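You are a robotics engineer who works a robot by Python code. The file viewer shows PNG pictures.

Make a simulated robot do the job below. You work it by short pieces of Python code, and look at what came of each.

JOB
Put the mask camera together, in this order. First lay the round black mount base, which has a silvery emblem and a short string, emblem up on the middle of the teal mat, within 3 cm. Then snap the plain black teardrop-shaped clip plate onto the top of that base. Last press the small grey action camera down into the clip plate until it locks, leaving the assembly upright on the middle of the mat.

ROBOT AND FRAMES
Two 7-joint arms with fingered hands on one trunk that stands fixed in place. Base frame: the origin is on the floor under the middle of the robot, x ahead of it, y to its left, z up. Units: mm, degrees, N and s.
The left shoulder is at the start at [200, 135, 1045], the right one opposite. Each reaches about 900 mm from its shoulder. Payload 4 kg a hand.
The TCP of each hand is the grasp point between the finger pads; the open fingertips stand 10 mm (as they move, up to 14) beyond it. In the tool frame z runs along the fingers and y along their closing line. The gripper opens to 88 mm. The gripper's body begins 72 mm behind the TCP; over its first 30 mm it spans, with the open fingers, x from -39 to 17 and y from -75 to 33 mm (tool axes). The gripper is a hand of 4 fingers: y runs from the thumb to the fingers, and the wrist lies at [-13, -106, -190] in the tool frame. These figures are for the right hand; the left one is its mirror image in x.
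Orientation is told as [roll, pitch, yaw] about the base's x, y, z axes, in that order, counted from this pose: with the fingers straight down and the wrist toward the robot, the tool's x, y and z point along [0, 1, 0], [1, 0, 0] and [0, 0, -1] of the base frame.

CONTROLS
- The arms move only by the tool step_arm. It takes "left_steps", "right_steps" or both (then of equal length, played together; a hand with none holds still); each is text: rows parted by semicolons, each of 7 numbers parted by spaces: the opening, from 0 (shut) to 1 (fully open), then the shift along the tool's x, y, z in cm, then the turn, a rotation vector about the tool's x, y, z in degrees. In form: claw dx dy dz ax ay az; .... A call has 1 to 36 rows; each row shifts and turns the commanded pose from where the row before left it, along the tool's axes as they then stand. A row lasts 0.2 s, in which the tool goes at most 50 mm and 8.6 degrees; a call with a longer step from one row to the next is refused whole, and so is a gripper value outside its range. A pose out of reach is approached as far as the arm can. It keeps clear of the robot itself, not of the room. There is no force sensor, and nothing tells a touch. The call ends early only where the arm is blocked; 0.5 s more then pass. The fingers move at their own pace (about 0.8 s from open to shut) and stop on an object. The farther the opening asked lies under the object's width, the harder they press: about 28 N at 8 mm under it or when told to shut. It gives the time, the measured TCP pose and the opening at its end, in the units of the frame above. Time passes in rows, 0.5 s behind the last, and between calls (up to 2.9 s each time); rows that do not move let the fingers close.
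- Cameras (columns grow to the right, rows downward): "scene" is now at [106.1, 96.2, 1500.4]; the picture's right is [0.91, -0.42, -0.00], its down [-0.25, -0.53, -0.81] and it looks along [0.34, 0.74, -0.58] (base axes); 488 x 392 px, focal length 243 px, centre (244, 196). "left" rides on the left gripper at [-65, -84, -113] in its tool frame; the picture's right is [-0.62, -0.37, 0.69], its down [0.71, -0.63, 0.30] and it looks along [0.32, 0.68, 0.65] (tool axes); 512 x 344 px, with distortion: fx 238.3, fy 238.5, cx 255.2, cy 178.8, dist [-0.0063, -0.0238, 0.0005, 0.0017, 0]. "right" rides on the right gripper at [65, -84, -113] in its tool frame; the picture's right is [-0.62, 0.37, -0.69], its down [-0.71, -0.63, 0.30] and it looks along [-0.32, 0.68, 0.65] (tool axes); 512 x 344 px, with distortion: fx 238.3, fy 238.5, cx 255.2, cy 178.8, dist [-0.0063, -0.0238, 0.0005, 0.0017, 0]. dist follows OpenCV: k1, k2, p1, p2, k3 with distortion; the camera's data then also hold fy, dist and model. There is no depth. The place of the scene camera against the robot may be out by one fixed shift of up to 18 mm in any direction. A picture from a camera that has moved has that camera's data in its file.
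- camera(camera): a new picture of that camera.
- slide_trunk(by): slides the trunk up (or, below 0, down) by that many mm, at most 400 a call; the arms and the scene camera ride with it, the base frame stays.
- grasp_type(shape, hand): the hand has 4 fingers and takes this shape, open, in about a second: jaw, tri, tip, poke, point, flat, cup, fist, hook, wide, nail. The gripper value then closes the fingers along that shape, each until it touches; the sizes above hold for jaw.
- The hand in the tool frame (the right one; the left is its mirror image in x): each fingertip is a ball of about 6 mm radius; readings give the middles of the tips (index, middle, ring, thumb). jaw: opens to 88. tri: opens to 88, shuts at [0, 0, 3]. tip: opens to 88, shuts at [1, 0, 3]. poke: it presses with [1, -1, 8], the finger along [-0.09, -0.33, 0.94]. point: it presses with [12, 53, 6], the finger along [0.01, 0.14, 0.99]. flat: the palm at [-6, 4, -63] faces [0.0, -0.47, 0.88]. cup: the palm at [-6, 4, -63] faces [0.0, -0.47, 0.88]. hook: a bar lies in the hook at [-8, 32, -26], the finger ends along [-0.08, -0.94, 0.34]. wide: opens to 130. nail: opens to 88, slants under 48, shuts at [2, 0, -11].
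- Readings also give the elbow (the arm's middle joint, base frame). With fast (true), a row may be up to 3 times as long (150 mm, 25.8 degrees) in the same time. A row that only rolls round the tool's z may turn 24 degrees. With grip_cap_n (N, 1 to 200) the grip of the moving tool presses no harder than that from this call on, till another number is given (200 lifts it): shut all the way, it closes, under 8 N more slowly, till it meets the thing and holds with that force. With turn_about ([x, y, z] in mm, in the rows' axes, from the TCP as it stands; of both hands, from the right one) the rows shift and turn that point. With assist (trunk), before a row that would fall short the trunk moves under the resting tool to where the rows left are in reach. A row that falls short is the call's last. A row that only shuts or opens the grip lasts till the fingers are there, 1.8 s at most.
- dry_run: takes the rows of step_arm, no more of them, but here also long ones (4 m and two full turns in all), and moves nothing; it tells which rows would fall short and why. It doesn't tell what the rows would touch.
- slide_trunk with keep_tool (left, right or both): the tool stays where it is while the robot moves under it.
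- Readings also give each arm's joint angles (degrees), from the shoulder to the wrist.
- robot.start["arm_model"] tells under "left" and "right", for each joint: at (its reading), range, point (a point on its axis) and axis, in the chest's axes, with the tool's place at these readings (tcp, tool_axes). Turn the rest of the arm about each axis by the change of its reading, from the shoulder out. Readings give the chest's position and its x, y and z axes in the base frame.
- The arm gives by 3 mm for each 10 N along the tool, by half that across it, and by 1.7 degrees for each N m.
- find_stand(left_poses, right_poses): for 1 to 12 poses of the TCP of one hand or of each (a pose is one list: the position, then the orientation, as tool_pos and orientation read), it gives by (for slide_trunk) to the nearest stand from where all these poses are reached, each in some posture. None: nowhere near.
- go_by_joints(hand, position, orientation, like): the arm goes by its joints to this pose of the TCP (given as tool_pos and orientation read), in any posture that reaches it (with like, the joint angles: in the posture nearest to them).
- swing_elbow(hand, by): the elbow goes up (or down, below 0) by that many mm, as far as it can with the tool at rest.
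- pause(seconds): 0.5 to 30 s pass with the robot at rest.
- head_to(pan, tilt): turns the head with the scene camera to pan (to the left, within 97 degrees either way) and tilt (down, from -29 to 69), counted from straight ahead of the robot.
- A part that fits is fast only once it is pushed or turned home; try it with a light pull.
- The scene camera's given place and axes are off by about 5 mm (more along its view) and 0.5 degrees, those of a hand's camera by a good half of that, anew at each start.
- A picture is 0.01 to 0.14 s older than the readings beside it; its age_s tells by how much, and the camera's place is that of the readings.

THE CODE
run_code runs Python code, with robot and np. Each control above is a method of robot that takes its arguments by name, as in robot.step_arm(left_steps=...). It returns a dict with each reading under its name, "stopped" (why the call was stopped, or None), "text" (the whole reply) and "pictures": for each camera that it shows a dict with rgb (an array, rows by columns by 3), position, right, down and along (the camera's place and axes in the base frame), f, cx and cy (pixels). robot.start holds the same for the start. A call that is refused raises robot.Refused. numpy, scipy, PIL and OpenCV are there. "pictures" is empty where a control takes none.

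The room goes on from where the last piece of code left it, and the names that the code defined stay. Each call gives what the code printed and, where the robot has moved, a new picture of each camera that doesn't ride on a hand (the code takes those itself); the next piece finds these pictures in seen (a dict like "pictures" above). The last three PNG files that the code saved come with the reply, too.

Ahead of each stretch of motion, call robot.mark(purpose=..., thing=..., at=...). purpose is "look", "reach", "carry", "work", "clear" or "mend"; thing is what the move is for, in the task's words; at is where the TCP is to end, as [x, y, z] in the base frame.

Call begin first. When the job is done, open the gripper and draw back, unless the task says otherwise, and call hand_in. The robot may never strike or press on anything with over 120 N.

Request:
begin()

```text
The code runs in /workdir/runs/start0.
time: 0.0
left_tool_pos: [209.1, 532.7, 989.4]
left_orientation: [0.0, 0.0, 0.0]
left_width: 87.7
left_shape: jaw
left_fingertips: [[-4.3, 49.5, 2.6], [8.6, 50.0, 2.9], [22.6, 50.7, 0.3], [0.6, -50.0, 0.6]]
left_joint angles: [91.4, 21.2, -14.6, 111.9, 45.0, 67.2, -131.1]
left_elbow: [188.5, 300.9, 1368.6]
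right_tool_pos: [636.7, 53.7, 1033.4]
right_orientation: [-0.2, 0.0, 0.0]
right_width: 87.6
right_shape: jaw
right_fingertips: [[3.8, 48.6, 2.2], [-8.9, 49.9, 3.6], [-23.4, 49.2, 0.3], [-0.5, -49.6, 0.3]]
right_joint angles: [-9.1, 10.7, 21.1, 118.4, -51.2, 26.9, 70.4]
right_elbow: [298.2, -104.1, 1392.2]
trunk travel left (down, up): [-500.0, 270.0]
chest position: [200.9, -0.2, 1044.3]
chest axes: [[1.0, -0.0002, -0.001], [0.0002, 1.0, -0.0005], [0.001, 0.0005, 1.0]]
head pan, tilt: [65.0, 35.4]
at 0 s; pictures: scene
```

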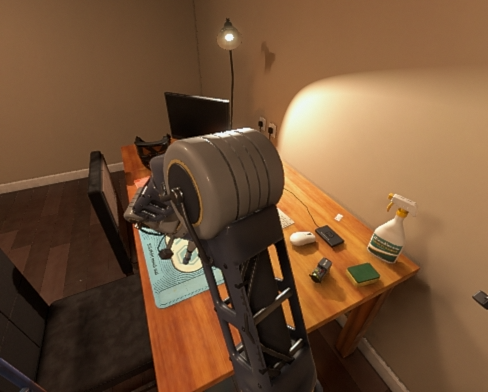

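```python
from PIL import Image
import json
print(robot.start.keys())
print(robot.start['arm_model'])
def save(p,name,s=2):
    im=Image.fromarray(np.asarray(p['rgb']).astype(np.uint8))
    im=im.resize((im.width*s,im.height*s),Image.LANCZOS); im.save(name)
P={}
for c in ['scene','left','right']:
    r=robot.camera(camera=c)
    p=r['pictures'][c]; P[c]=p
    print(c,{k:v for k,v in p.items() if k!='rgb'})
    save(p,c+'.png',2 if c!='scene' else 3)
print(r['text'])
```

```text
dict_keys(['stopped', 'text', 'time', 'left_tool_pos', 'left_orientation', 'left_width', 'left_shape', 'left_fingertips', 'left_joint angles', 'left_elbow', 'right_tool_pos', 'right_orientation', 'right_width', 'right_shape', 'right_fingertips', 'right_joint angles', 'right_elbow', 'trunk travel left (down, up)', 'chest position', 'chest axes', 'head pan, tilt', 'pictures', 'arm_model'])
{'left': {'at': [91.38, 21.22, -14.62, 111.94, 45.02, 67.22, -131.11], 'range': [[-124.0, 124.0], [-84.0, 118.0], [-147.0, 147.0], [2.0, 147.0], [-164.0, 164.0], [-115.0, 115.0], [-172.0, 172.0]], 'point': [[-0.9, 134.6, -149.5], [-1.0, 134.5, 0.5], [-2.1, 173.6, 101.3], [-14.6, 297.9, 323.6], [-44.4, 393.9, 281.9], [-98.7, 545.1, 135.6], [-56.5, 545.2, 79.8]], 'axis': [[-0.001, -0.0005, 1.0], [-0.9997, -0.024, -0.001], [0.0096, -0.3614, -0.9324], [-0.9618, -0.2585, 0.0903], [0.2503, -0.6959, 0.6732], [-0.6012, -0.6567, -0.4553], [-0.6028, -0.0013, 0.7979]], 'slides': [False, False, False, False, False, False, False], 'tcp': [7.4, 532.8, -54.1], 'tool_axes': [[0.0002, 1.0, 0.0017], [1.0, -0.0002, 0.0013], [0.0013, 0.0017, -1.0]]}, 'right': {'at': [-9.11, 10.72, 21.09, 118.42, -51.25, 26.94, 70.37], 'range': [[-124.0, 124.0], [-84.0, 118.0], [-147.0, 147.0], [2.0, 147.0], [-164.0, 164.0], [-115.0, 115.0], [-172.0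, 172.0]], 'point': [[-0.9, -135.4, -149.6], [-1.0, -135.5, 0.4], [18.7, -132.4, 106.7], [96.2, -106.5, 348.2], [184.5, -53.1, 313.8], [327.7, 39.6, 179.2], [370.0, 39.5, 123.4]], 'axis': [[0.001, 0.0005, -1.0], [-0.1584, 0.9874, 0.0003], [0.1827, 0.029, 0.9827], [-0.497, 0.8652, 0.0668], [0.6592, 0.4265, -0.6193], [-0.7512, 0.3359, -0.5682], [0.6032, -0.0002, -0.7976]], 'slides': [False, False, False, False, False, False, False], 'tcp': [434.0, 52.1, -10.4], 'tool_axes': [[0.0002, 1.0, -0.0002], [1.0, -0.0002, 0.0017], [0.0017, -0.0002, -1.0]]}}
scene {'position': array([ 106.1,   96.2, 1500.4]), 'right': array([ 9.060e-01, -4.234e-01, -7.000e-04]), 'down': array([-0.246 , -0.5251, -0.8147]), 'along': array([ 0.3445,  0.7382, -0.5799]), 'f': 243.1, 'cx': 244.0, 'cy': 196.0, 'age_s': 0.044}
left {'position': array([ 125.8,  469. , 1102.2]), 'right': array([-0.3681, -0.6205, -0.6925]), 'down': array([-0.6313,  0.7136, -0.3038]), 'along': array([ 0.6826,  0.3253, -0.6543]), 'f': 238.3, 'cx': 255.2, 'cy': 178.8, 'fy': 238.5, 'dist': array([-0.0063, -0.0238,  0.0005,  0.0017,  0.    ]), 'model': 'radial', 'age_s': 0.029}
right {'position': array([ 552.1,  118.8, 1144.8]), 'right': array([ 0.3688, -0.6188,  0.6936]), 'down': array([-0.6307, -0.7147, -0.3023]), 'along': array([ 0.6827, -0.3259, -0.6539]), 'f': 238.3, 'cx': 255.2, 'cy': 178.8, 'fy': 238.5, 'dist': array([-0.0063, -0.0238,  0.0005,  0.0017,  0.    ]), 'model': 'radial', 'age_s': 0.026}
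taken
at 0 s; pictures: scene.png, left.png, right.png
```

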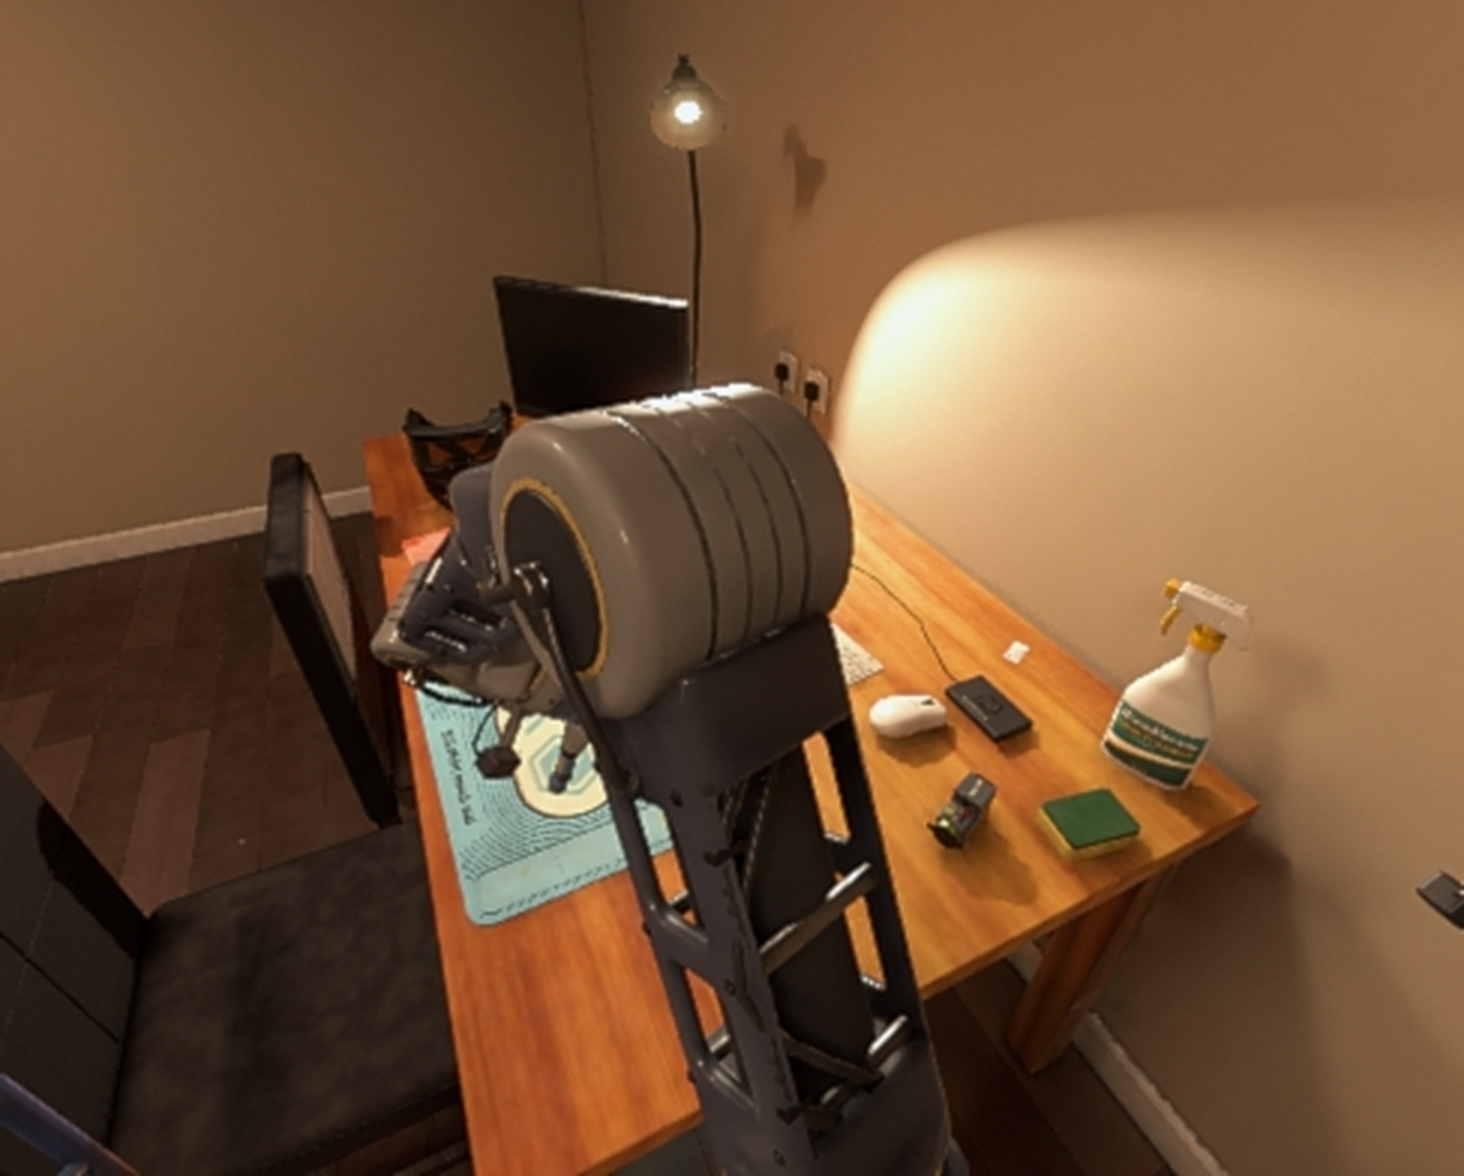

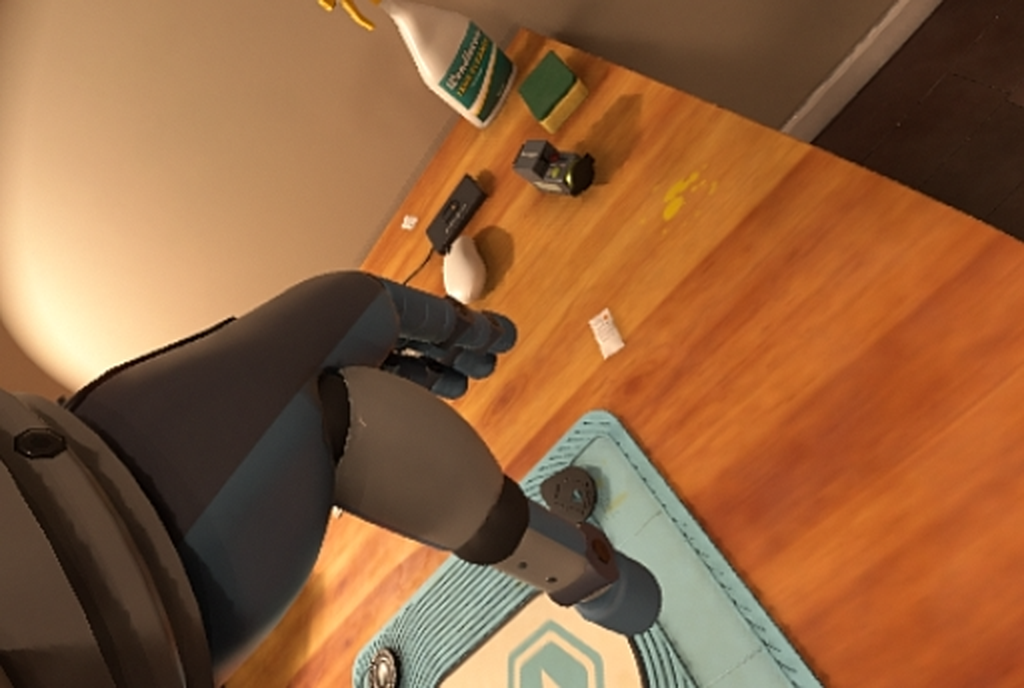

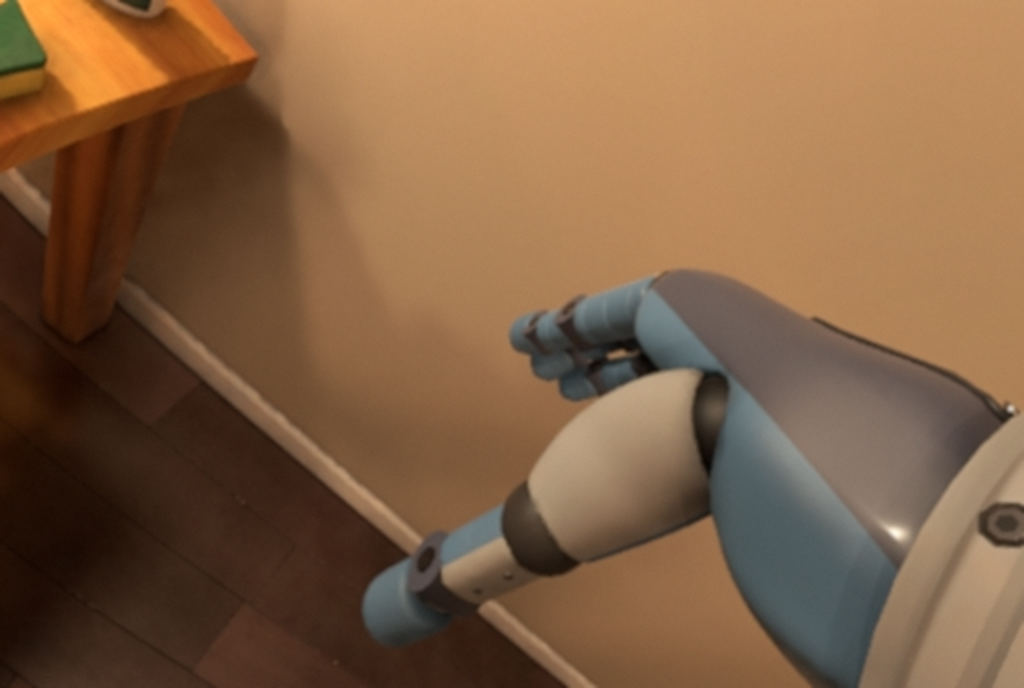

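```python
import cv2
from scipy.spatial.transform import Rotation as Rot
def ray(p,u,v):
    if 'dist' in p and p.get('dist') is not None:
        K=np.array([[p['f'],0,p['cx']],[0,p['fy'],p['cy']],[0,0,1]])
        x,y=cv2.undistortPoints(np.array([[[u,v]]],float),K,np.array(p['dist'],float))[0,0]
    else:
        x=(u-p['cx'])/p['f'];y=(v-p['cy'])/p['f']
    d=x*np.array(p['right'])+y*np.array(p['down'])+np.array(p['along'])
    return np.array(p['position'],float),d/np.linalg.norm(d)
def onz(p,u,v,z):
    o,d=ray(p,u,v); return o+d*(z-o[2])/d[2]
def proj(p,X):
    X=np.atleast_2d(np.array(X,float))-np.array(p['position'])
    c=np.stack([X@np.array(p['right']),X@np.array(p['down']),X@np.array(p['along'])],1)
    x=c[:,0]/c[:,2];y=c[:,1]/c[:,2]
    if 'dist' in p and p.get('dist') is not None:
        k1,k2,p1,p2,k3=p['dist'];r2=x*x+y*y
        f=1+k1*r2+k2*r2*r2+k3*r2**3
        x,y=x*f+2*p1*x*y+p2*(r2+2*x*x),y*f+p1*(r2+2*y*y)+2*p2*x*y
    return np.stack([x*p['f']+p['cx'],y*p.get('fy',p['f'])+p['cy']],1)
def tri(*obs):
    A=np.zeros((3,3));b=np.zeros(3);rs=[]
    for p,u,v in obs:
        o,d=ray(p,u,v);M=np.eye(3)-np.outer(d,d);A+=M;b+=M@o;rs.append((o,M))
    X=np.linalg.solve(A,b)
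    return X,[round(float(np.linalg.norm(M@(X-o))),1) for o,M in rs]
def crop(p,u0,v0,u1,v1,name,s=8,gamma=1.0):
    a=np.asarray(p['rgb']).astype(float)/255
    a=(a**gamma*255).astype(np.uint8)
    im=Image.fromarray(a).crop((u0,v0,u1,v1)); im=im.resize((im.width*s,im.height*s),Image.BICUBIC); im.save(name)
np.set_printoptions(precision=1,suppress=True)
S=P['scene'];L=P['left']
print('corner',tri((S,1258/3,803/3),(L,523/2,29/2)))
print('mouse',tri((S,908/3,715/3),(L,465/2,270/2)))
print('paper',tri((S,1016/3,652/3),(L,409/2,222/2)))
print('sponge',tri((S,1090/3,817/3),(L,548/2,85/2)))
print('cam',tri((S,963/3,808/3),(L,555/2,168/2)))
crop(L,245,55,315,115,'a.png',14,0.7)
crop(L,160,210,330,344,'b.png',7,0.7)
crop(S,295,245,350,300,'c.png',16,0.7)
```

```text
corner (array([918.3, 338.3, 776.7]), [3.6, 3.6])
mouse (array([607.7, 618.8, 799. ]), [5.4, 5.4])
paper (array([840.8, 666. , 787.3]), [5.6, 5.6])
sponge (array([694. , 396.6, 806.3]), [3.3, 3.3])
cam (array([566.5, 463.3, 812.9]), [4.0, 4.0])
at 0 s; pictures: a.png, b.png, c.png
```

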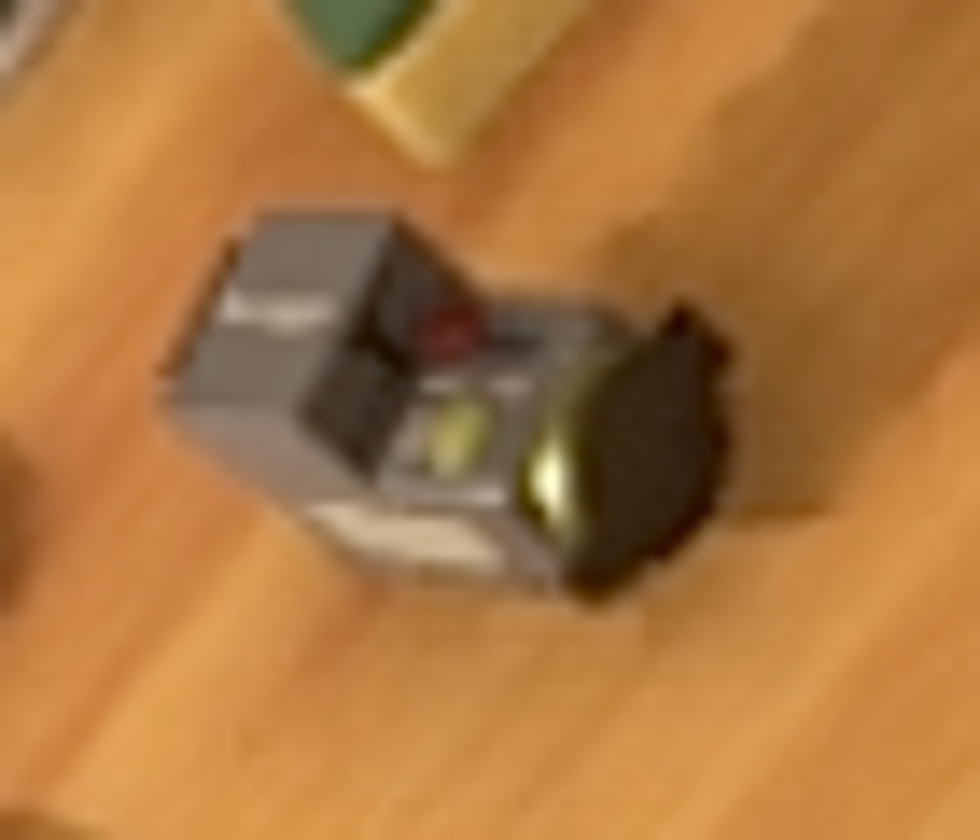

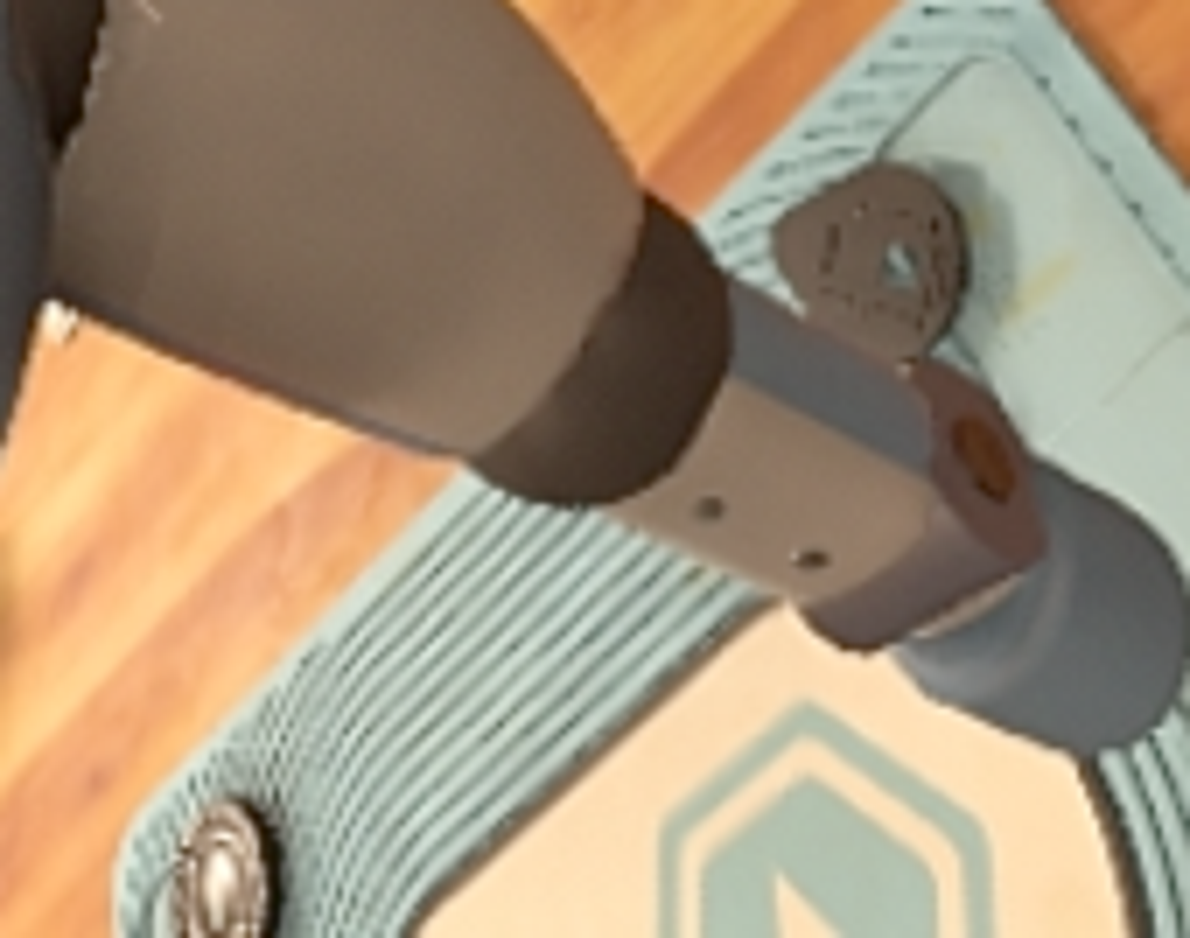

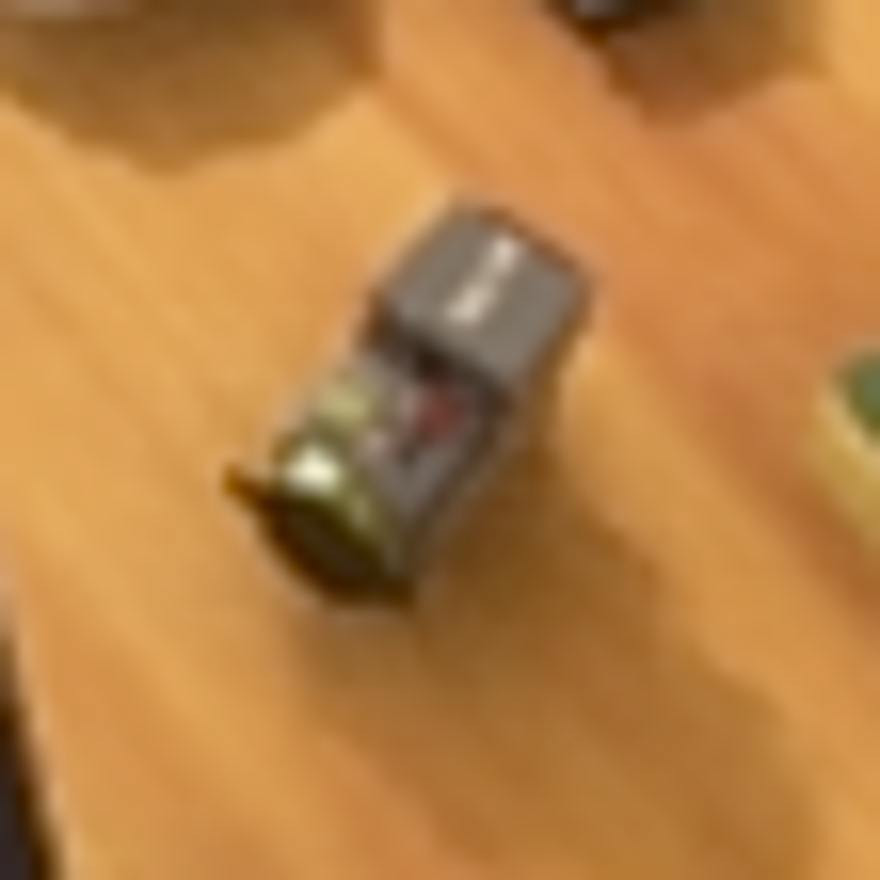

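```python
for z in (775,785):
    print('z',z)
    print('plate',onz(L,284,246,z+8))
    print('base',onz(L,191,336,z+8))
    print('mat corner L',onz(L,300,202,z),onz(L,174,332,z), onz(L,411,343,z))
    print('hex',onz(L,275.5,310.5,z))
    print('mat S',onz(S,474/3,930/3,z),onz(S,675/3,850/3,z),onz(S,415/3,690/3,z), 'hex',onz(S,560/3,760/3,z))
    print('desk', onz(S,365/3,438/3,z),onz(S,478/3,1176/3,z),onz(S,925/3,985/3,z),onz(S,1258/3,803/3,z))
    print('desk L',onz(L,511,120,z),onz(L,400,70,z))
crop(S,110,120,240,320,'a.png',6,0.8)
```

```text
z 775
plate [304.2 644.  783. ]
base [299.4 932.7 783. ]
mat corner L [347.7 580.8 775. ] [ 339.5 1004.9  775. ] [123.7 570.7 775. ]
hex [237.8 716.9 775. ]
mat S [ 37.2 580.3 775. ] [260.2 580.6 775. ] [ 18.5 984.  775. ] hex [174.5 767.4 775. ]
desk [  -1.  1961.3  775. ] [  6.7 367.4 775. ] [425.3 337.4 775. ] [924.2 342.  775. ]
desk L [230.4 334.3 775. ] [386.6 335.1 775. ]
z 785
plate [298.6 638.5 793. ]
base [294.  918.2 793. ]
mat corner L [341.  577.4 785. ] [333.  988.5 785. ] [123.8 567.6 785. ]
hex [234.3 709.4 785. ]
mat S [ 38.1 573.6 785. ] [258.  573.9 785. ] [ 19.8 971.7 785. ] hex [173.6 758.2 785. ]
desk [   0.5 1935.6  785. ] [  8.1 363.7 785. ] [420.9 334.1 785. ] [912.9 338.6 785. ]
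desk L [227.2 338.4 785. ] [378.6 339.2 785. ]
at 0 s; pictures: a.png
```

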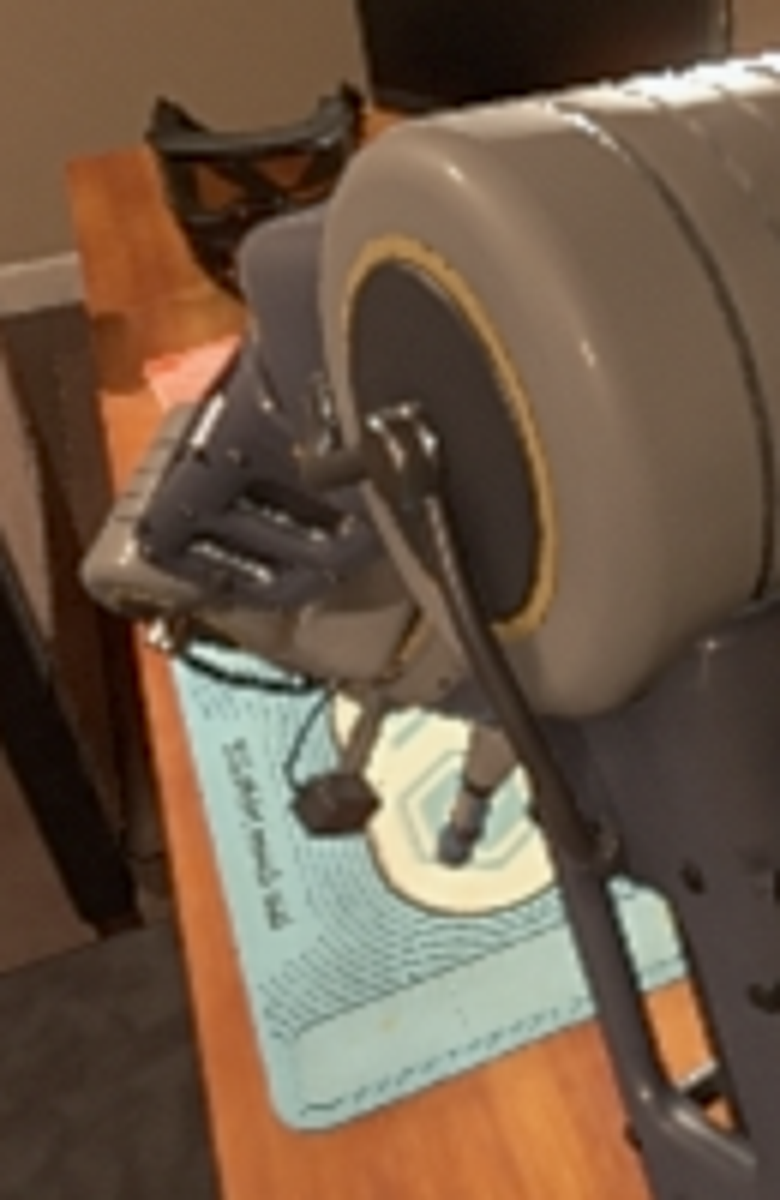

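```python
R0=np.array([[0,1,0],[1,0,0],[0,0,-1]],float).T
def Rm(o): return Rot.from_euler('xyz',o,degrees=True).as_matrix()@R0
def rpy(R): return Rot.from_matrix(R@R0.T).as_euler('xyz',degrees=True)
def Ryt(yaw,tilt=0,side=0):
    # tilt>0: fingers lean outward (along +tool y)
    return Rot.from_euler('z',yaw,degrees=True).as_matrix()@Rot.from_euler('y',-tilt,degrees=True).as_matrix()@Rot.from_euler('x',side,degrees=True).as_matrix()@R0
print(Ryt(90,10), rpy(Ryt(90,10)))
for pos in ([297,925,788],[188,790,788],[301,641,788],[566,463,810]):
    for yaw in (0,30,60,83,110,140):
        out=[]
        for t in (0,5,10,15):
            try:
                r=robot.find_stand(left_poses=[list(pos)+[float(x) for x in rpy(Ryt(yaw,t))]])
                out.append(r.get('by'))
            except robot.Refused as e: out.append(str(e)[:60])
        print(pos,yaw,out)
print(r['text'])
```

```text
[[-1.   0.   0. ]
 [ 0.   1.   0.2]
 [ 0.   0.2 -1. ]] [  0. -10.  90.]
[297, 925, 788] 0 [None, None, None, None]
[297, 925, 788] 30 [None, None, None, None]
[297, 925, 788] 60 [None, None, None, None]
[297, 925, 788] 83 [None, None, None, -100.0]
[297, 925, 788] 110 [None, None, None, None]
[297, 925, 788] 140 [None, None, None, None]
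[188, 790, 788] 0 [None, None, None, None]
[188, 790, 788] 30 [0.0, 0.0, -100.0, -100.0]
[188, 790, 788] 60 [0.0, 0.0, -100.0, 0.0]
[188, 790, 788] 83 [0.0, 0.0, 0.0, 0.0]
[188, 790, 788] 110 [0.0, 0.0, 0.0, 0.0]
[188, 790, 788] 140 [0.0, 0.0, -100.0, -100.0]
[301, 641, 788] 0 [0.0, 0.0, 0.0, 0.0]
[301, 641, 788] 30 [0.0, 0.0, 0.0, 0.0]
[301, 641, 788] 60 [0.0, 0.0, 0.0, 0.0]
[301, 641, 788] 83 [0.0, 0.0, 0.0, 0.0]
[301, 641, 788] 110 [0.0, 0.0, 0.0, 0.0]
[301, 641, 788] 140 [0.0, 0.0, 0.0, 0.0]
[566, 463, 810] 0 [0.0, 0.0, 0.0, 0.0]
[566, 463, 810] 30 [0.0, 0.0, 0.0, 0.0]
[566, 463, 810] 60 [0.0, 0.0, 0.0, 0.0]
[566, 463, 810] 83 [0.0, 0.0, 0.0, 0.0]
[566, 463, 810] 110 [0.0, 0.0, 0.0, 0.0]
[566, 463, 810] 140 [0.0, 0.0, 0.0, 0.0]
by: 0.0
at 0 s; pictures: scene
```

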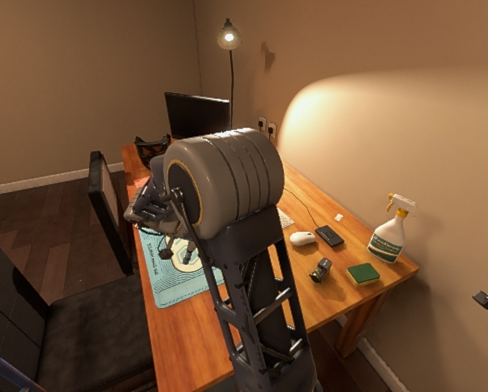

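```python
AM=robot.start['arm_model']['left']
q0=np.array(AM['at']);PT=np.array(AM['point']);AX=np.array(AM['axis']);AX/=np.linalg.norm(AX,axis=1)[:,None]
RNG=np.array(AM['range'])
T0=np.array(AM['tcp']);TR0=np.array(AM['tool_axes']).T
def fk(q,chest=np.array([200.9,-0.2,1044.3])):
    R=np.eye(3);t=np.zeros(3);pts=[]
    for i in range(7):
        pts.append(R@PT[i]+t+chest)
        Ri=Rot.from_rotvec(AX[i]*np.radians(q[i]-q0[i])).as_matrix()
        t=R@(PT[i]-Ri@PT[i])+t;R=R@Ri
    return R@T0+t+chest,R@TR0,np.array(pts)
from scipy.optimize import least_squares
def ik(p,R,qi,chest=np.array([200.9,-0.2,1044.3]),w=0.02):
    def f(q):
        pp,RR,_=fk(q,chest)
        return np.r_[pp-p,Rot.from_matrix(RR@R.T).as_rotvec()*300,w*(q-qi)]
    s=least_squares(f,np.clip(qi,RNG[:,0]+1,RNG[:,1]-1),bounds=(RNG[:,0],RNG[:,1]))
    return s.x,np.linalg.norm(s.fun[:3]),np.degrees(np.linalg.norm(s.fun[3:6])/300)
print(fk(q0))
for e in (2,10,20,30,40,60):
    q=q0.copy();q[3]=e;p,R,pts=fk(q);print(e,np.linalg.norm(pts[5]-pts[1]))
for dz in (0,-50,-100,-150):
  for t in (0,5,10,15,20,25):
    q,e,a=ik(np.array([297,925,788]),Ryt(83,t),np.array([83,70,0,30,0,0,0.]),np.array([200.9,-0.2,1044.3+dz]))
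    print(dz,t,q,round(e,1),round(a,1),fk(q,np.array([200.9,-0.2,1044.3+dz]))[2][3])
```

```text
(array([208.3, 532.6, 990.2]), array([[ 0.,  1.,  0.],
       [ 1., -0.,  0.],
       [ 0.,  0., -1.]]), array([[ 200. ,  134.4,  894.8],
       [ 199.9,  134.3, 1044.8],
       [ 198.8,  173.4, 1145.6],
       [ 186.3,  297.7, 1367.9],
       [ 156.5,  393.7, 1326.2],
       [ 102.2,  544.9, 1179.9],
       [ 144.4,  545. , 1124.1]]))
2 681.2393485537941
10 683.9190002610168
20 682.5994880448869
30 676.1034485618239
40 664.4808608273968
60 626.252850999312
0 0 [83.9 89.8 -1.1 12.5  2.1 39.9 -1.6] 7.5 0.8 [ 237.4  492.9 1009. ]
0 5 [84.3 84.2  0.9 26.2  0.2 27.6 -1.7] 0.0 0.0 [ 236.7  494.7 1044.6]
0 10 [84.6 79.2  1.4 39.3 -0.2 14.6 -1.7] 0.0 0.0 [ 235.   493.5 1076.3]
0 15 [84.9 76.8  1.9 47.  -0.9  4.2 -1.5] 0.0 0.0 [ 233.3  492.1 1091.2]
0 20 [85.  75.6  2.1 52.6 -1.7 -5.1 -0.8] 0.0 0.0 [ 232.3  491.1 1098.6]
0 25 [ 85.   75.3   1.7  56.6  -2.2 -13.8  -0.1] 0.0 0.0 [ 232.4  490.7 1101. ]
-50 0 [84.  85.6 -0.5 12.5  1.3 44.3 -1.5] 5.1 0.6 [237.5 494.5 985.5]
-50 5 [84.3 77.8  0.8 30.8  0.2 29.4 -1.6] 0.0 0.0 [ 236.3  492.5 1034.9]
-50 10 [84.5 73.4  1.3 42.5 -0.1 17.1 -1.6] 0.0 0.0 [ 234.5  488.5 1062.8]
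-50 15 [84.8 71.   1.8 50.2 -0.6  6.9 -1.5] 0.0 0.0 [ 232.7  485.5 1077.6]
-50 20 [85.  69.7  2.  55.9 -1.4 -2.5 -1. ] 0.0 0.0 [ 231.4  483.6 1085.6]
-50 25 [ 85.1  69.1   1.9  60.2  -2.  -11.3  -0.3] 0.0 0.0 [ 231.2  482.8 1089. ]
-100 0 [84.  81.5 -0.4 12.5  1.2 48.4 -1.4] 5.4 0.7 [237.5 494.3 961.7]
-100 5 [84.3 73.5  0.7 31.   0.2 33.6 -1.5] 0.0 0.0 [ 236.   488.5 1011.8]
-100 10 [84.5 68.7  1.2 43.2  0.  21.1 -1.6] 0.0 0.0 [ 234.1  481.8 1041.3]
-100 15 [84.8 66.1  1.6 51.2 -0.4 10.8 -1.5] 0.0 0.0 [ 232.2  477.2 1057.4]
-100 20 [85.  64.5  2.  57.3 -1.   1.3 -1.2] 0.0 0.0 [ 230.5  474.1 1066.8]
-100 25 [85.1 63.7  2.  62.  -1.7 -7.6 -0.5] 0.0 0.0 [ 229.8  472.4 1071.5]
-150 0 [83.9 77.4 -0.8 12.5  1.6 52.1 -1.3] 8.2 1.0 [237.3 492.2 937.4]
-150 5 [84.2 71.2  0.6 26.8  0.3 40.  -1.4] 0.0 0.0 [235.9 485.6 975.9]
-150 10 [84.4 65.2  1.  41.4  0.2 26.4 -1.5] 0.0 0.0 [ 233.7  475.3 1012.4]
-150 15 [84.7 62.1  1.5 50.3 -0.1 15.7 -1.6] 0.0 0.0 [ 231.7  468.5 1031.1]
-150 20 [85.  60.1  1.9 56.9 -0.6  6.  -1.4] 0.0 0.0 [ 229.8  463.8 1042.4]
-150 25 [85.2 59.   2.2 62.1 -1.3 -3.1 -0.9] 0.0 0.0 [ 228.5  461.  1048.8]
at 0 s; pictures: none, as the robot has not moved
```

```python
from scipy.spatial.transform import Slerp
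STATE={'r':robot.start}
def cur():
    r=STATE['r'];return np.array(r['left_tool_pos'],float),Rm(r['left_orientation'])
def rows_from(poses,grips,start=None):
    p,R=start if start is not None else cur()
    out=[]
    for (pp,RR),g in zip(poses,grips):
        d=R.T@(np.array(pp)-p)/10;a=Rot.from_matrix(R.T@RR).as_rotvec(degrees=True)
        out.append('%.3f %.4f %.4f %.4f %.3f %.3f %.3f'%(g,*d,*a));p=np.array(pp,float);R=RR
    return '; '.join(out)
def seg(p0,Ra,p1,Rb,n=None,vmax=35,amax=6.5,ease=True,via=None):
    p0=np.array(p0,float);p1=np.array(p1,float)
    ang=np.degrees(Rot.from_matrix(Ra.T@Rb).magnitude())
    dist=np.linalg.norm(p1-p0) if via is None else np.linalg.norm(via-p0)+np.linalg.norm(p1-via)
    k=1.3 if ease else 1
    if n is None: n=max(1,int(np.ceil(k*max(dist/vmax,ang/amax))))
    t=np.arange(1,n+1)/n
    s=(0.6*(3*t*t-2*t**3)+0.4*t) if ease else t
    s=np.clip(s,0,1)
    sl=Slerp([0,1],Rot.from_matrix([Ra,Rb]))
    if via is None: return [(p0+(p1-p0)*x,sl(x).as_matrix()) for x in s]
    return [((1-x)**2*p0+2*x*(1-x)*np.array(via)+x*x*p1,sl(x).as_matrix()) for x in s]
p,R=cur()
for t in (3,5,8,12):
    ps=seg(p,R,[297,920,860],Ryt(83,t))+seg([297,920,860],Ryt(83,t),[297,925,790],Ryt(83,t))
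    r=robot.dry_run(left_steps=rows_from(ps,[1]*len(ps)))
    print(t,len(ps),r['text'])
```

```text
3 20 every row is in reach
left fingertips at the last pose, as now bent (base frame): [[307.0, 974.0, 792.0], [293.0, 977.0, 791.0], [280.0, 978.0, 794.0], [290.0, 876.0, 788.0]]
5 20 every row is in reach
left fingertips at the last pose, as now bent (base frame): [[307.0, 974.0, 794.0], [293.0, 977.0, 793.0], [279.0, 978.0, 796.0], [290.0, 877.0, 786.0]]
8 20 every row is in reach
left fingertips at the last pose, as now bent (base frame): [[307.0, 974.0, 796.0], [294.0, 977.0, 795.0], [280.0, 978.0, 798.0], [290.0, 877.0, 783.0]]
12 20 every row is in reach
left fingertips at the last pose, as now bent (base frame): [[307.0, 973.0, 800.0], [294.0, 976.0, 799.0], [280.0, 977.0, 802.0], [291.0, 878.0, 780.0]]
at 0 s; pictures: scene
```

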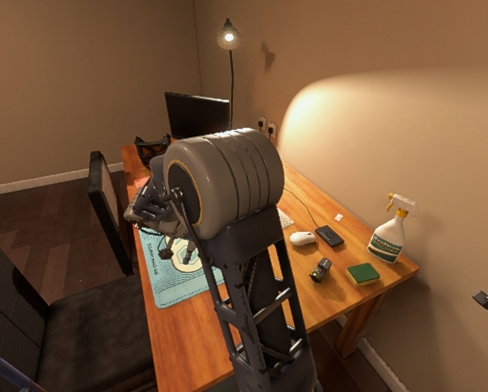

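```python
CAMT=np.array([-65,-84,-113.])
_p,_R=cur()
CAM=dict(pos=_R.T@(L['position']-_p),right=_R.T@L['right'],down=_R.T@L['down'],along=_R.T@L['along'])
print({k:np.round(v,3).tolist() for k,v in CAM.items()})
def camat(p,R):
    c=dict(L);c['position']=np.array(p)+R@CAM['pos']
    for k in ('right','down','along'):c[k]=R@CAM[k]
    return c
HP=np.array([(0,390),(75,400),(140,355),(235,318),(320,272),(370,272),(460,298),(515,320),(510,350),(490,375),(462,398),(500,470),(530,500),(600,530),(655,575),(660,615),(630,635),(560,600),(470,560),(335,505),(310,580),(215,680),(0,688)],np.float32)/2
def vis(p,R,X):
    c=camat(p,R);uv=proj(c,X)[0]
    return uv.round(0),round(-cv2.pointPolygonTest(HP,(float(uv[0]),float(uv[1])),True)),round(float(np.linalg.norm(X-c['position'])))
BASE=np.array([297,925,788.]);PL=np.array([301,641,788.]);MID=np.array([188,790,782.])
ps=seg(p,R,[297,915,860],Ryt(83,5),n=10,ease=False)
for pp,RR in ps: print(pp,rpy(RR),'base',vis(pp,RR,BASE),'plate',vis(pp,RR,PL),'mid',vis(pp,RR,MID))
```

```text
{'pos': [-63.7, -83.3, -112.8], 'right': [-0.62, -0.368, 0.692], 'down': [0.714, -0.631, 0.304], 'along': [0.325, 0.683, 0.654]}
[217.9 570.9 976.5] [ 0.3 -0.4  8.3] base (array([197., 302.]), 35, 546) plate (array([303., 224.]), 39, 369) mid (array([260., 343.]), 47, 427)
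[226.7 609.2 963.5] [ 0.6 -0.9 16.6] base (array([205., 273.]), 5, 511) plate (array([327., 206.]), 65, 339) mid (array([268., 323.]), 26, 397)
[235.5 647.4 950.6] [ 0.8 -1.4 24.9] base (array([215., 249.]), -22, 475) plate (array([360., 194.]), 93, 309) mid (array([278., 310.]), 10, 366)
[244.3 685.6 937.6] [ 0.9 -2.  33.2] base (array([227., 228.]), -17, 438) plate (array([403., 189.]), 124, 281) mid (array([290., 303.]), -2, 336)
[253.1 723.9 924.7] [ 0.9 -2.5 41.5] base (array([241., 212.]), 2, 399) plate (array([464., 197.]), 163, 256) mid (array([305., 305.]), -6, 308)
[261.8 762.1 911.8] [ 0.9 -3.  49.8] base (array([256., 201.]), 17, 360) plate (array([541., 227.]), 222, 236) mid (array([320., 318.]), 3, 282)
[270.6 800.3 898.8] [ 0.8 -3.6 58.1] base (array([272., 195.]), 26, 321) plate (array([501., 252.]), 177, 224) mid (array([335., 344.]), 34, 261)
[279.4 838.5 885.9] [ 0.6 -4.1 66.4] base (array([289., 197.]), 41, 283) plate (array([-5229., -2492.]), 5878, 222) mid (array([347., 387.]), 77, 247)
[288.2 876.8 872.9] [ 0.3 -4.6 74.7] base (array([307., 209.]), 54, 247) plate (array([-7009547., -5267389.]), 8768192, 232) mid (array([349., 444.]), 131, 241)
[297. 915. 860.] [ 0. -5. 83.] base (array([322., 235.]), 37, 215) plate (array([1913330., 2185604.]), 2904323, 253) mid (array([330., 489.]), 172, 245)
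at 0 s; pictures: none, as the robot has not moved
```

```python
LOG=[]
def go(poses,grips,**kw):
    if np.isscalar(grips): grips=[grips]*len(poses)
    r=robot.step_arm(left_steps=rows_from(poses,grips),**kw);STATE['r']=r
    print('stopped',r['stopped'],'| t',r['time'],'pos',r['left_tool_pos'],'ori',r['left_orientation'],'w',r['left_width'],'| aim',np.round(poses[-1][0],1),rpy(poses[-1][1]))
    return r
def shot(c='left',name=None,s=2):
    r=robot.camera(camera=c);p=r['pictures'][c];LOG.append((c,p,STATE['r']))
    if name: save(p,name,s)
    return p
robot.mark(purpose='reach',thing='round black mount base',at=[297,925,790])
p,R=cur()
r=go(seg(p,R,*ps[3]),1)
L1=shot('left','a.png');S1=shot('scene','b.png',3)
u,v=proj(L1,PL)[0].astype(int);crop(L1,u-35,v-35,u+35,v+35,'c.png',14,0.6)
```

```text
stopped None | t 2.4 pos [241.9, 685.7, 939.2] ori [0.8, -2.0, 33.2] w 87.7 | aim [244.3 685.6 937.6] [ 0.9 -2.  33.2]
at 2 s; pictures: scene, a.png, b.png, c.png
```

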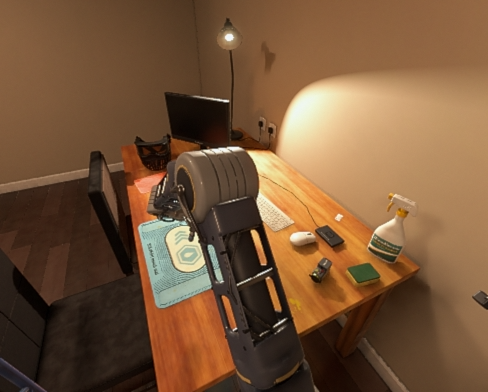

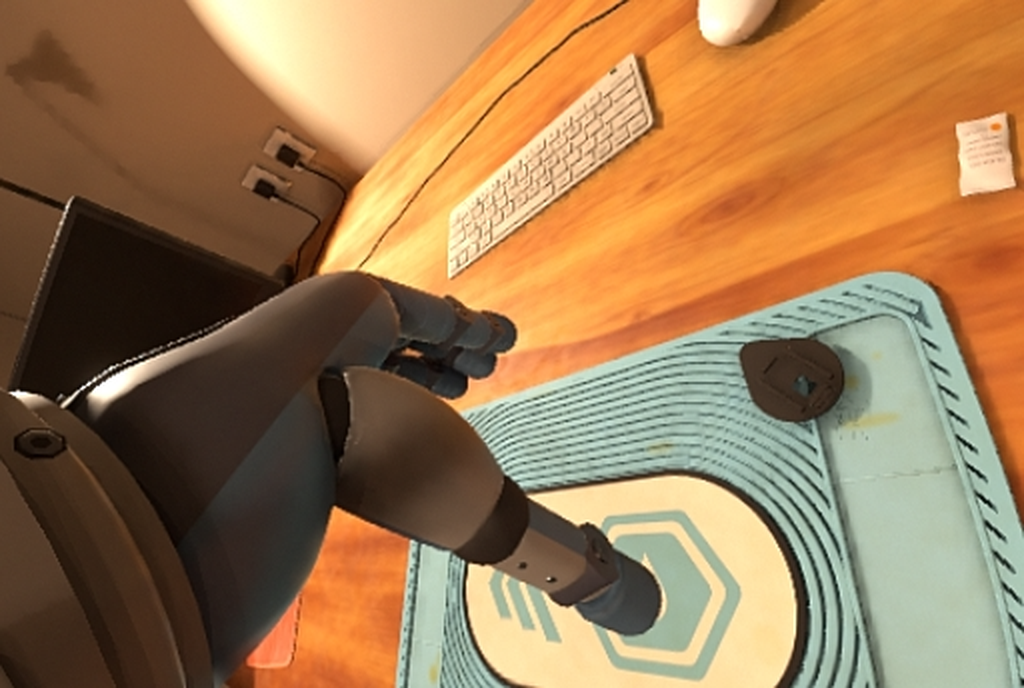

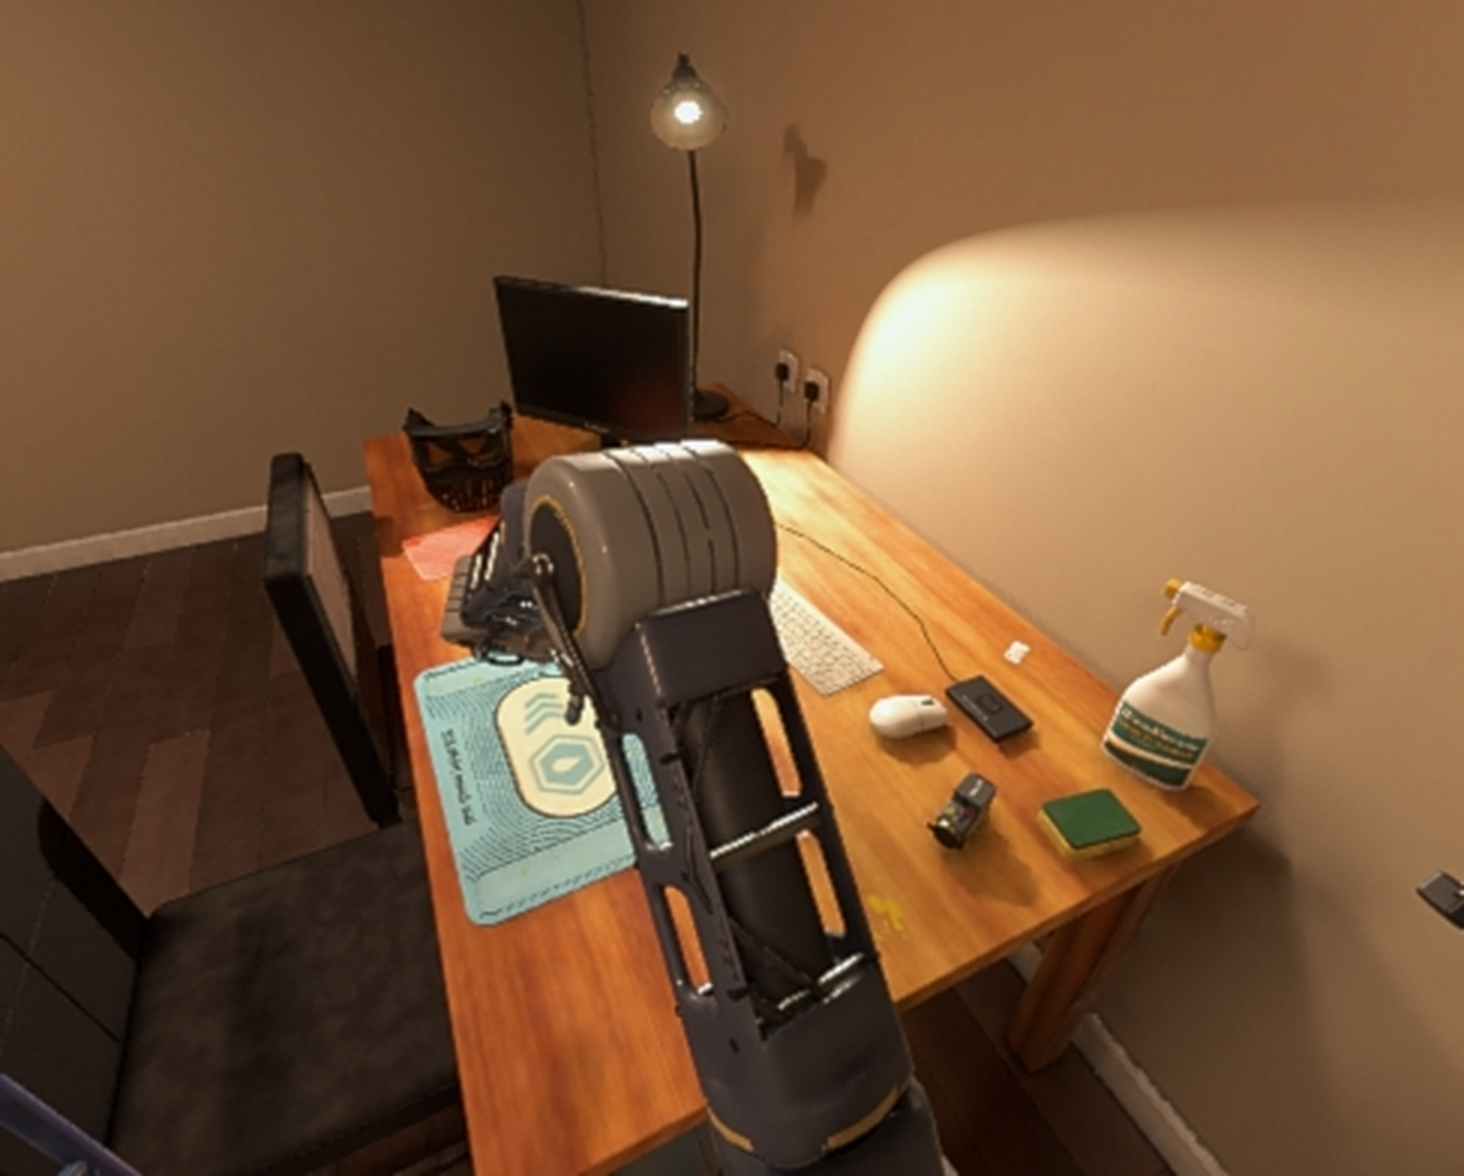

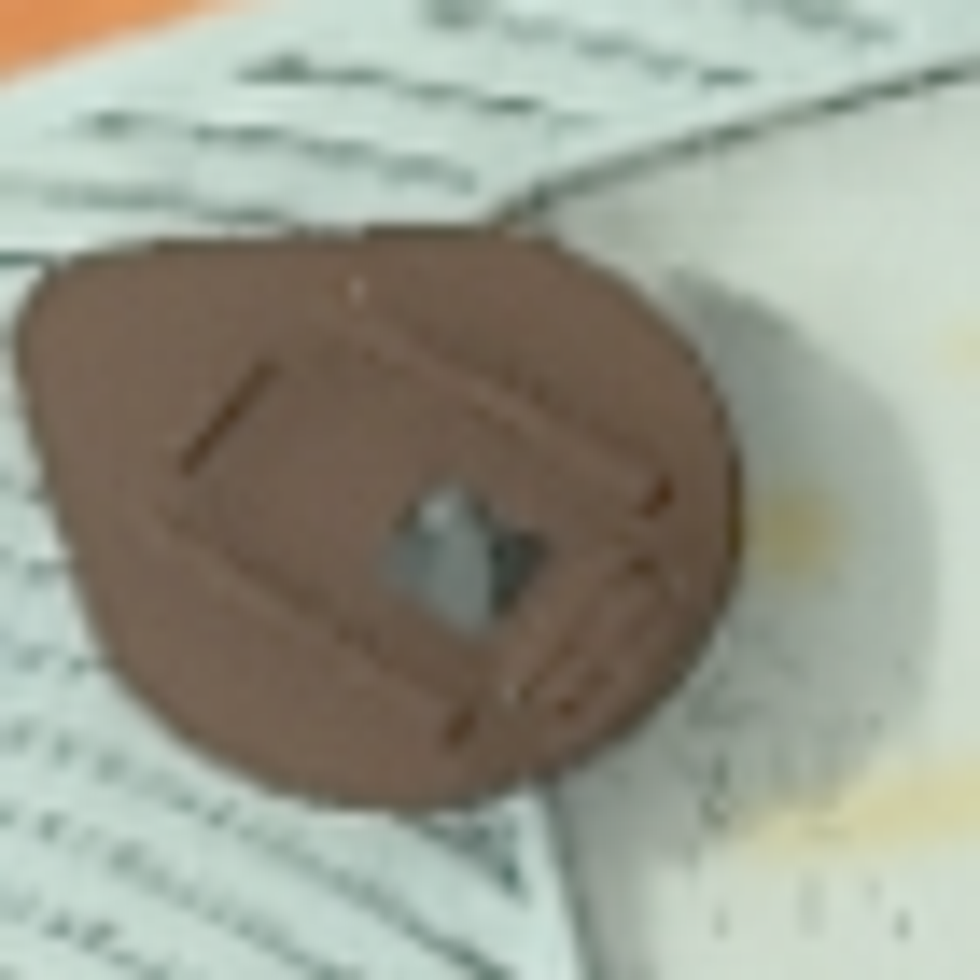

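```python
def ortho(p,cx,cy,z,half=50,res=0.125,gamma=1.0,halfy=None):
    halfy=halfy or half
    xs=np.arange(-half,half,res)+cx;ys=cy-np.arange(-halfy,halfy,res)
    X,Y=np.meshgrid(xs,ys)
    uv=proj(p,np.stack([X.ravel(),Y.ravel(),np.full(X.size,z)],1)).astype(np.float32)
    a=cv2.remap(np.asarray(p['rgb']).astype(np.uint8),uv[:,0].reshape(X.shape)-PO,uv[:,1].reshape(X.shape)-PO,cv2.INTER_CUBIC)
    return ((a/255.)**gamma*255).astype(np.uint8)
PO=0.5
def grid(a,cx,cy,half,res,step=10,halfy=None):
    halfy=halfy or half
    a=np.ascontiguousarray(a.copy())
    for x in np.arange(np.ceil((cx-half)/step)*step,cx+half,step):
        u=int(round((x-cx+half)/res));cv2.line(a,(u,0),(u,12),(255,0,0),1);cv2.putText(a,str(int(x)),(u-12,25),0,0.4,(255,0,0),1)
        for y in np.arange(np.ceil((cy-halfy)/step)*step,cy+halfy,step):
            v=int(round((cy+halfy-y)/res));cv2.circle(a,(u,v),1,(255,0,0),-1)
    for y in np.arange(np.ceil((cy-halfy)/step)*step,cy+halfy,step):
        v=int(round((cy+halfy-y)/res));cv2.line(a,(0,v),(12,v),(255,0,0),1);cv2.putText(a,str(int(y)),(14,v+4),0,0.4,(255,0,0),1)
    return a
ims=[grid(ortho(q,200,790,780,220,0.8,halfy=280),200,790,220,0.8,50,halfy=280) for q in (L,L1,S1)]
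Image.fromarray(np.hstack(ims)).save('a.png')
ims=[grid(ortho(q,303,645,790,45,0.125,0.6),303,645,45,0.125) for q in (L,L1)]
Image.fromarray(np.hstack(ims)).save('b.png')
print('sachet',tri((L,606/2,334/2),(L1,987/2,155/2)))
print('hole',tri((L,160+900/7,210+263/7),(L1,u-35+460/14,v-35+560/14)))
```

```text
sachet (array([406.9, 541.6, 760.9]), [0.2, 0.2])
hole (array([307.5, 649.8, 761.5]), [0.8, 0.8])
at 2 s; pictures: a.png, b.png
```

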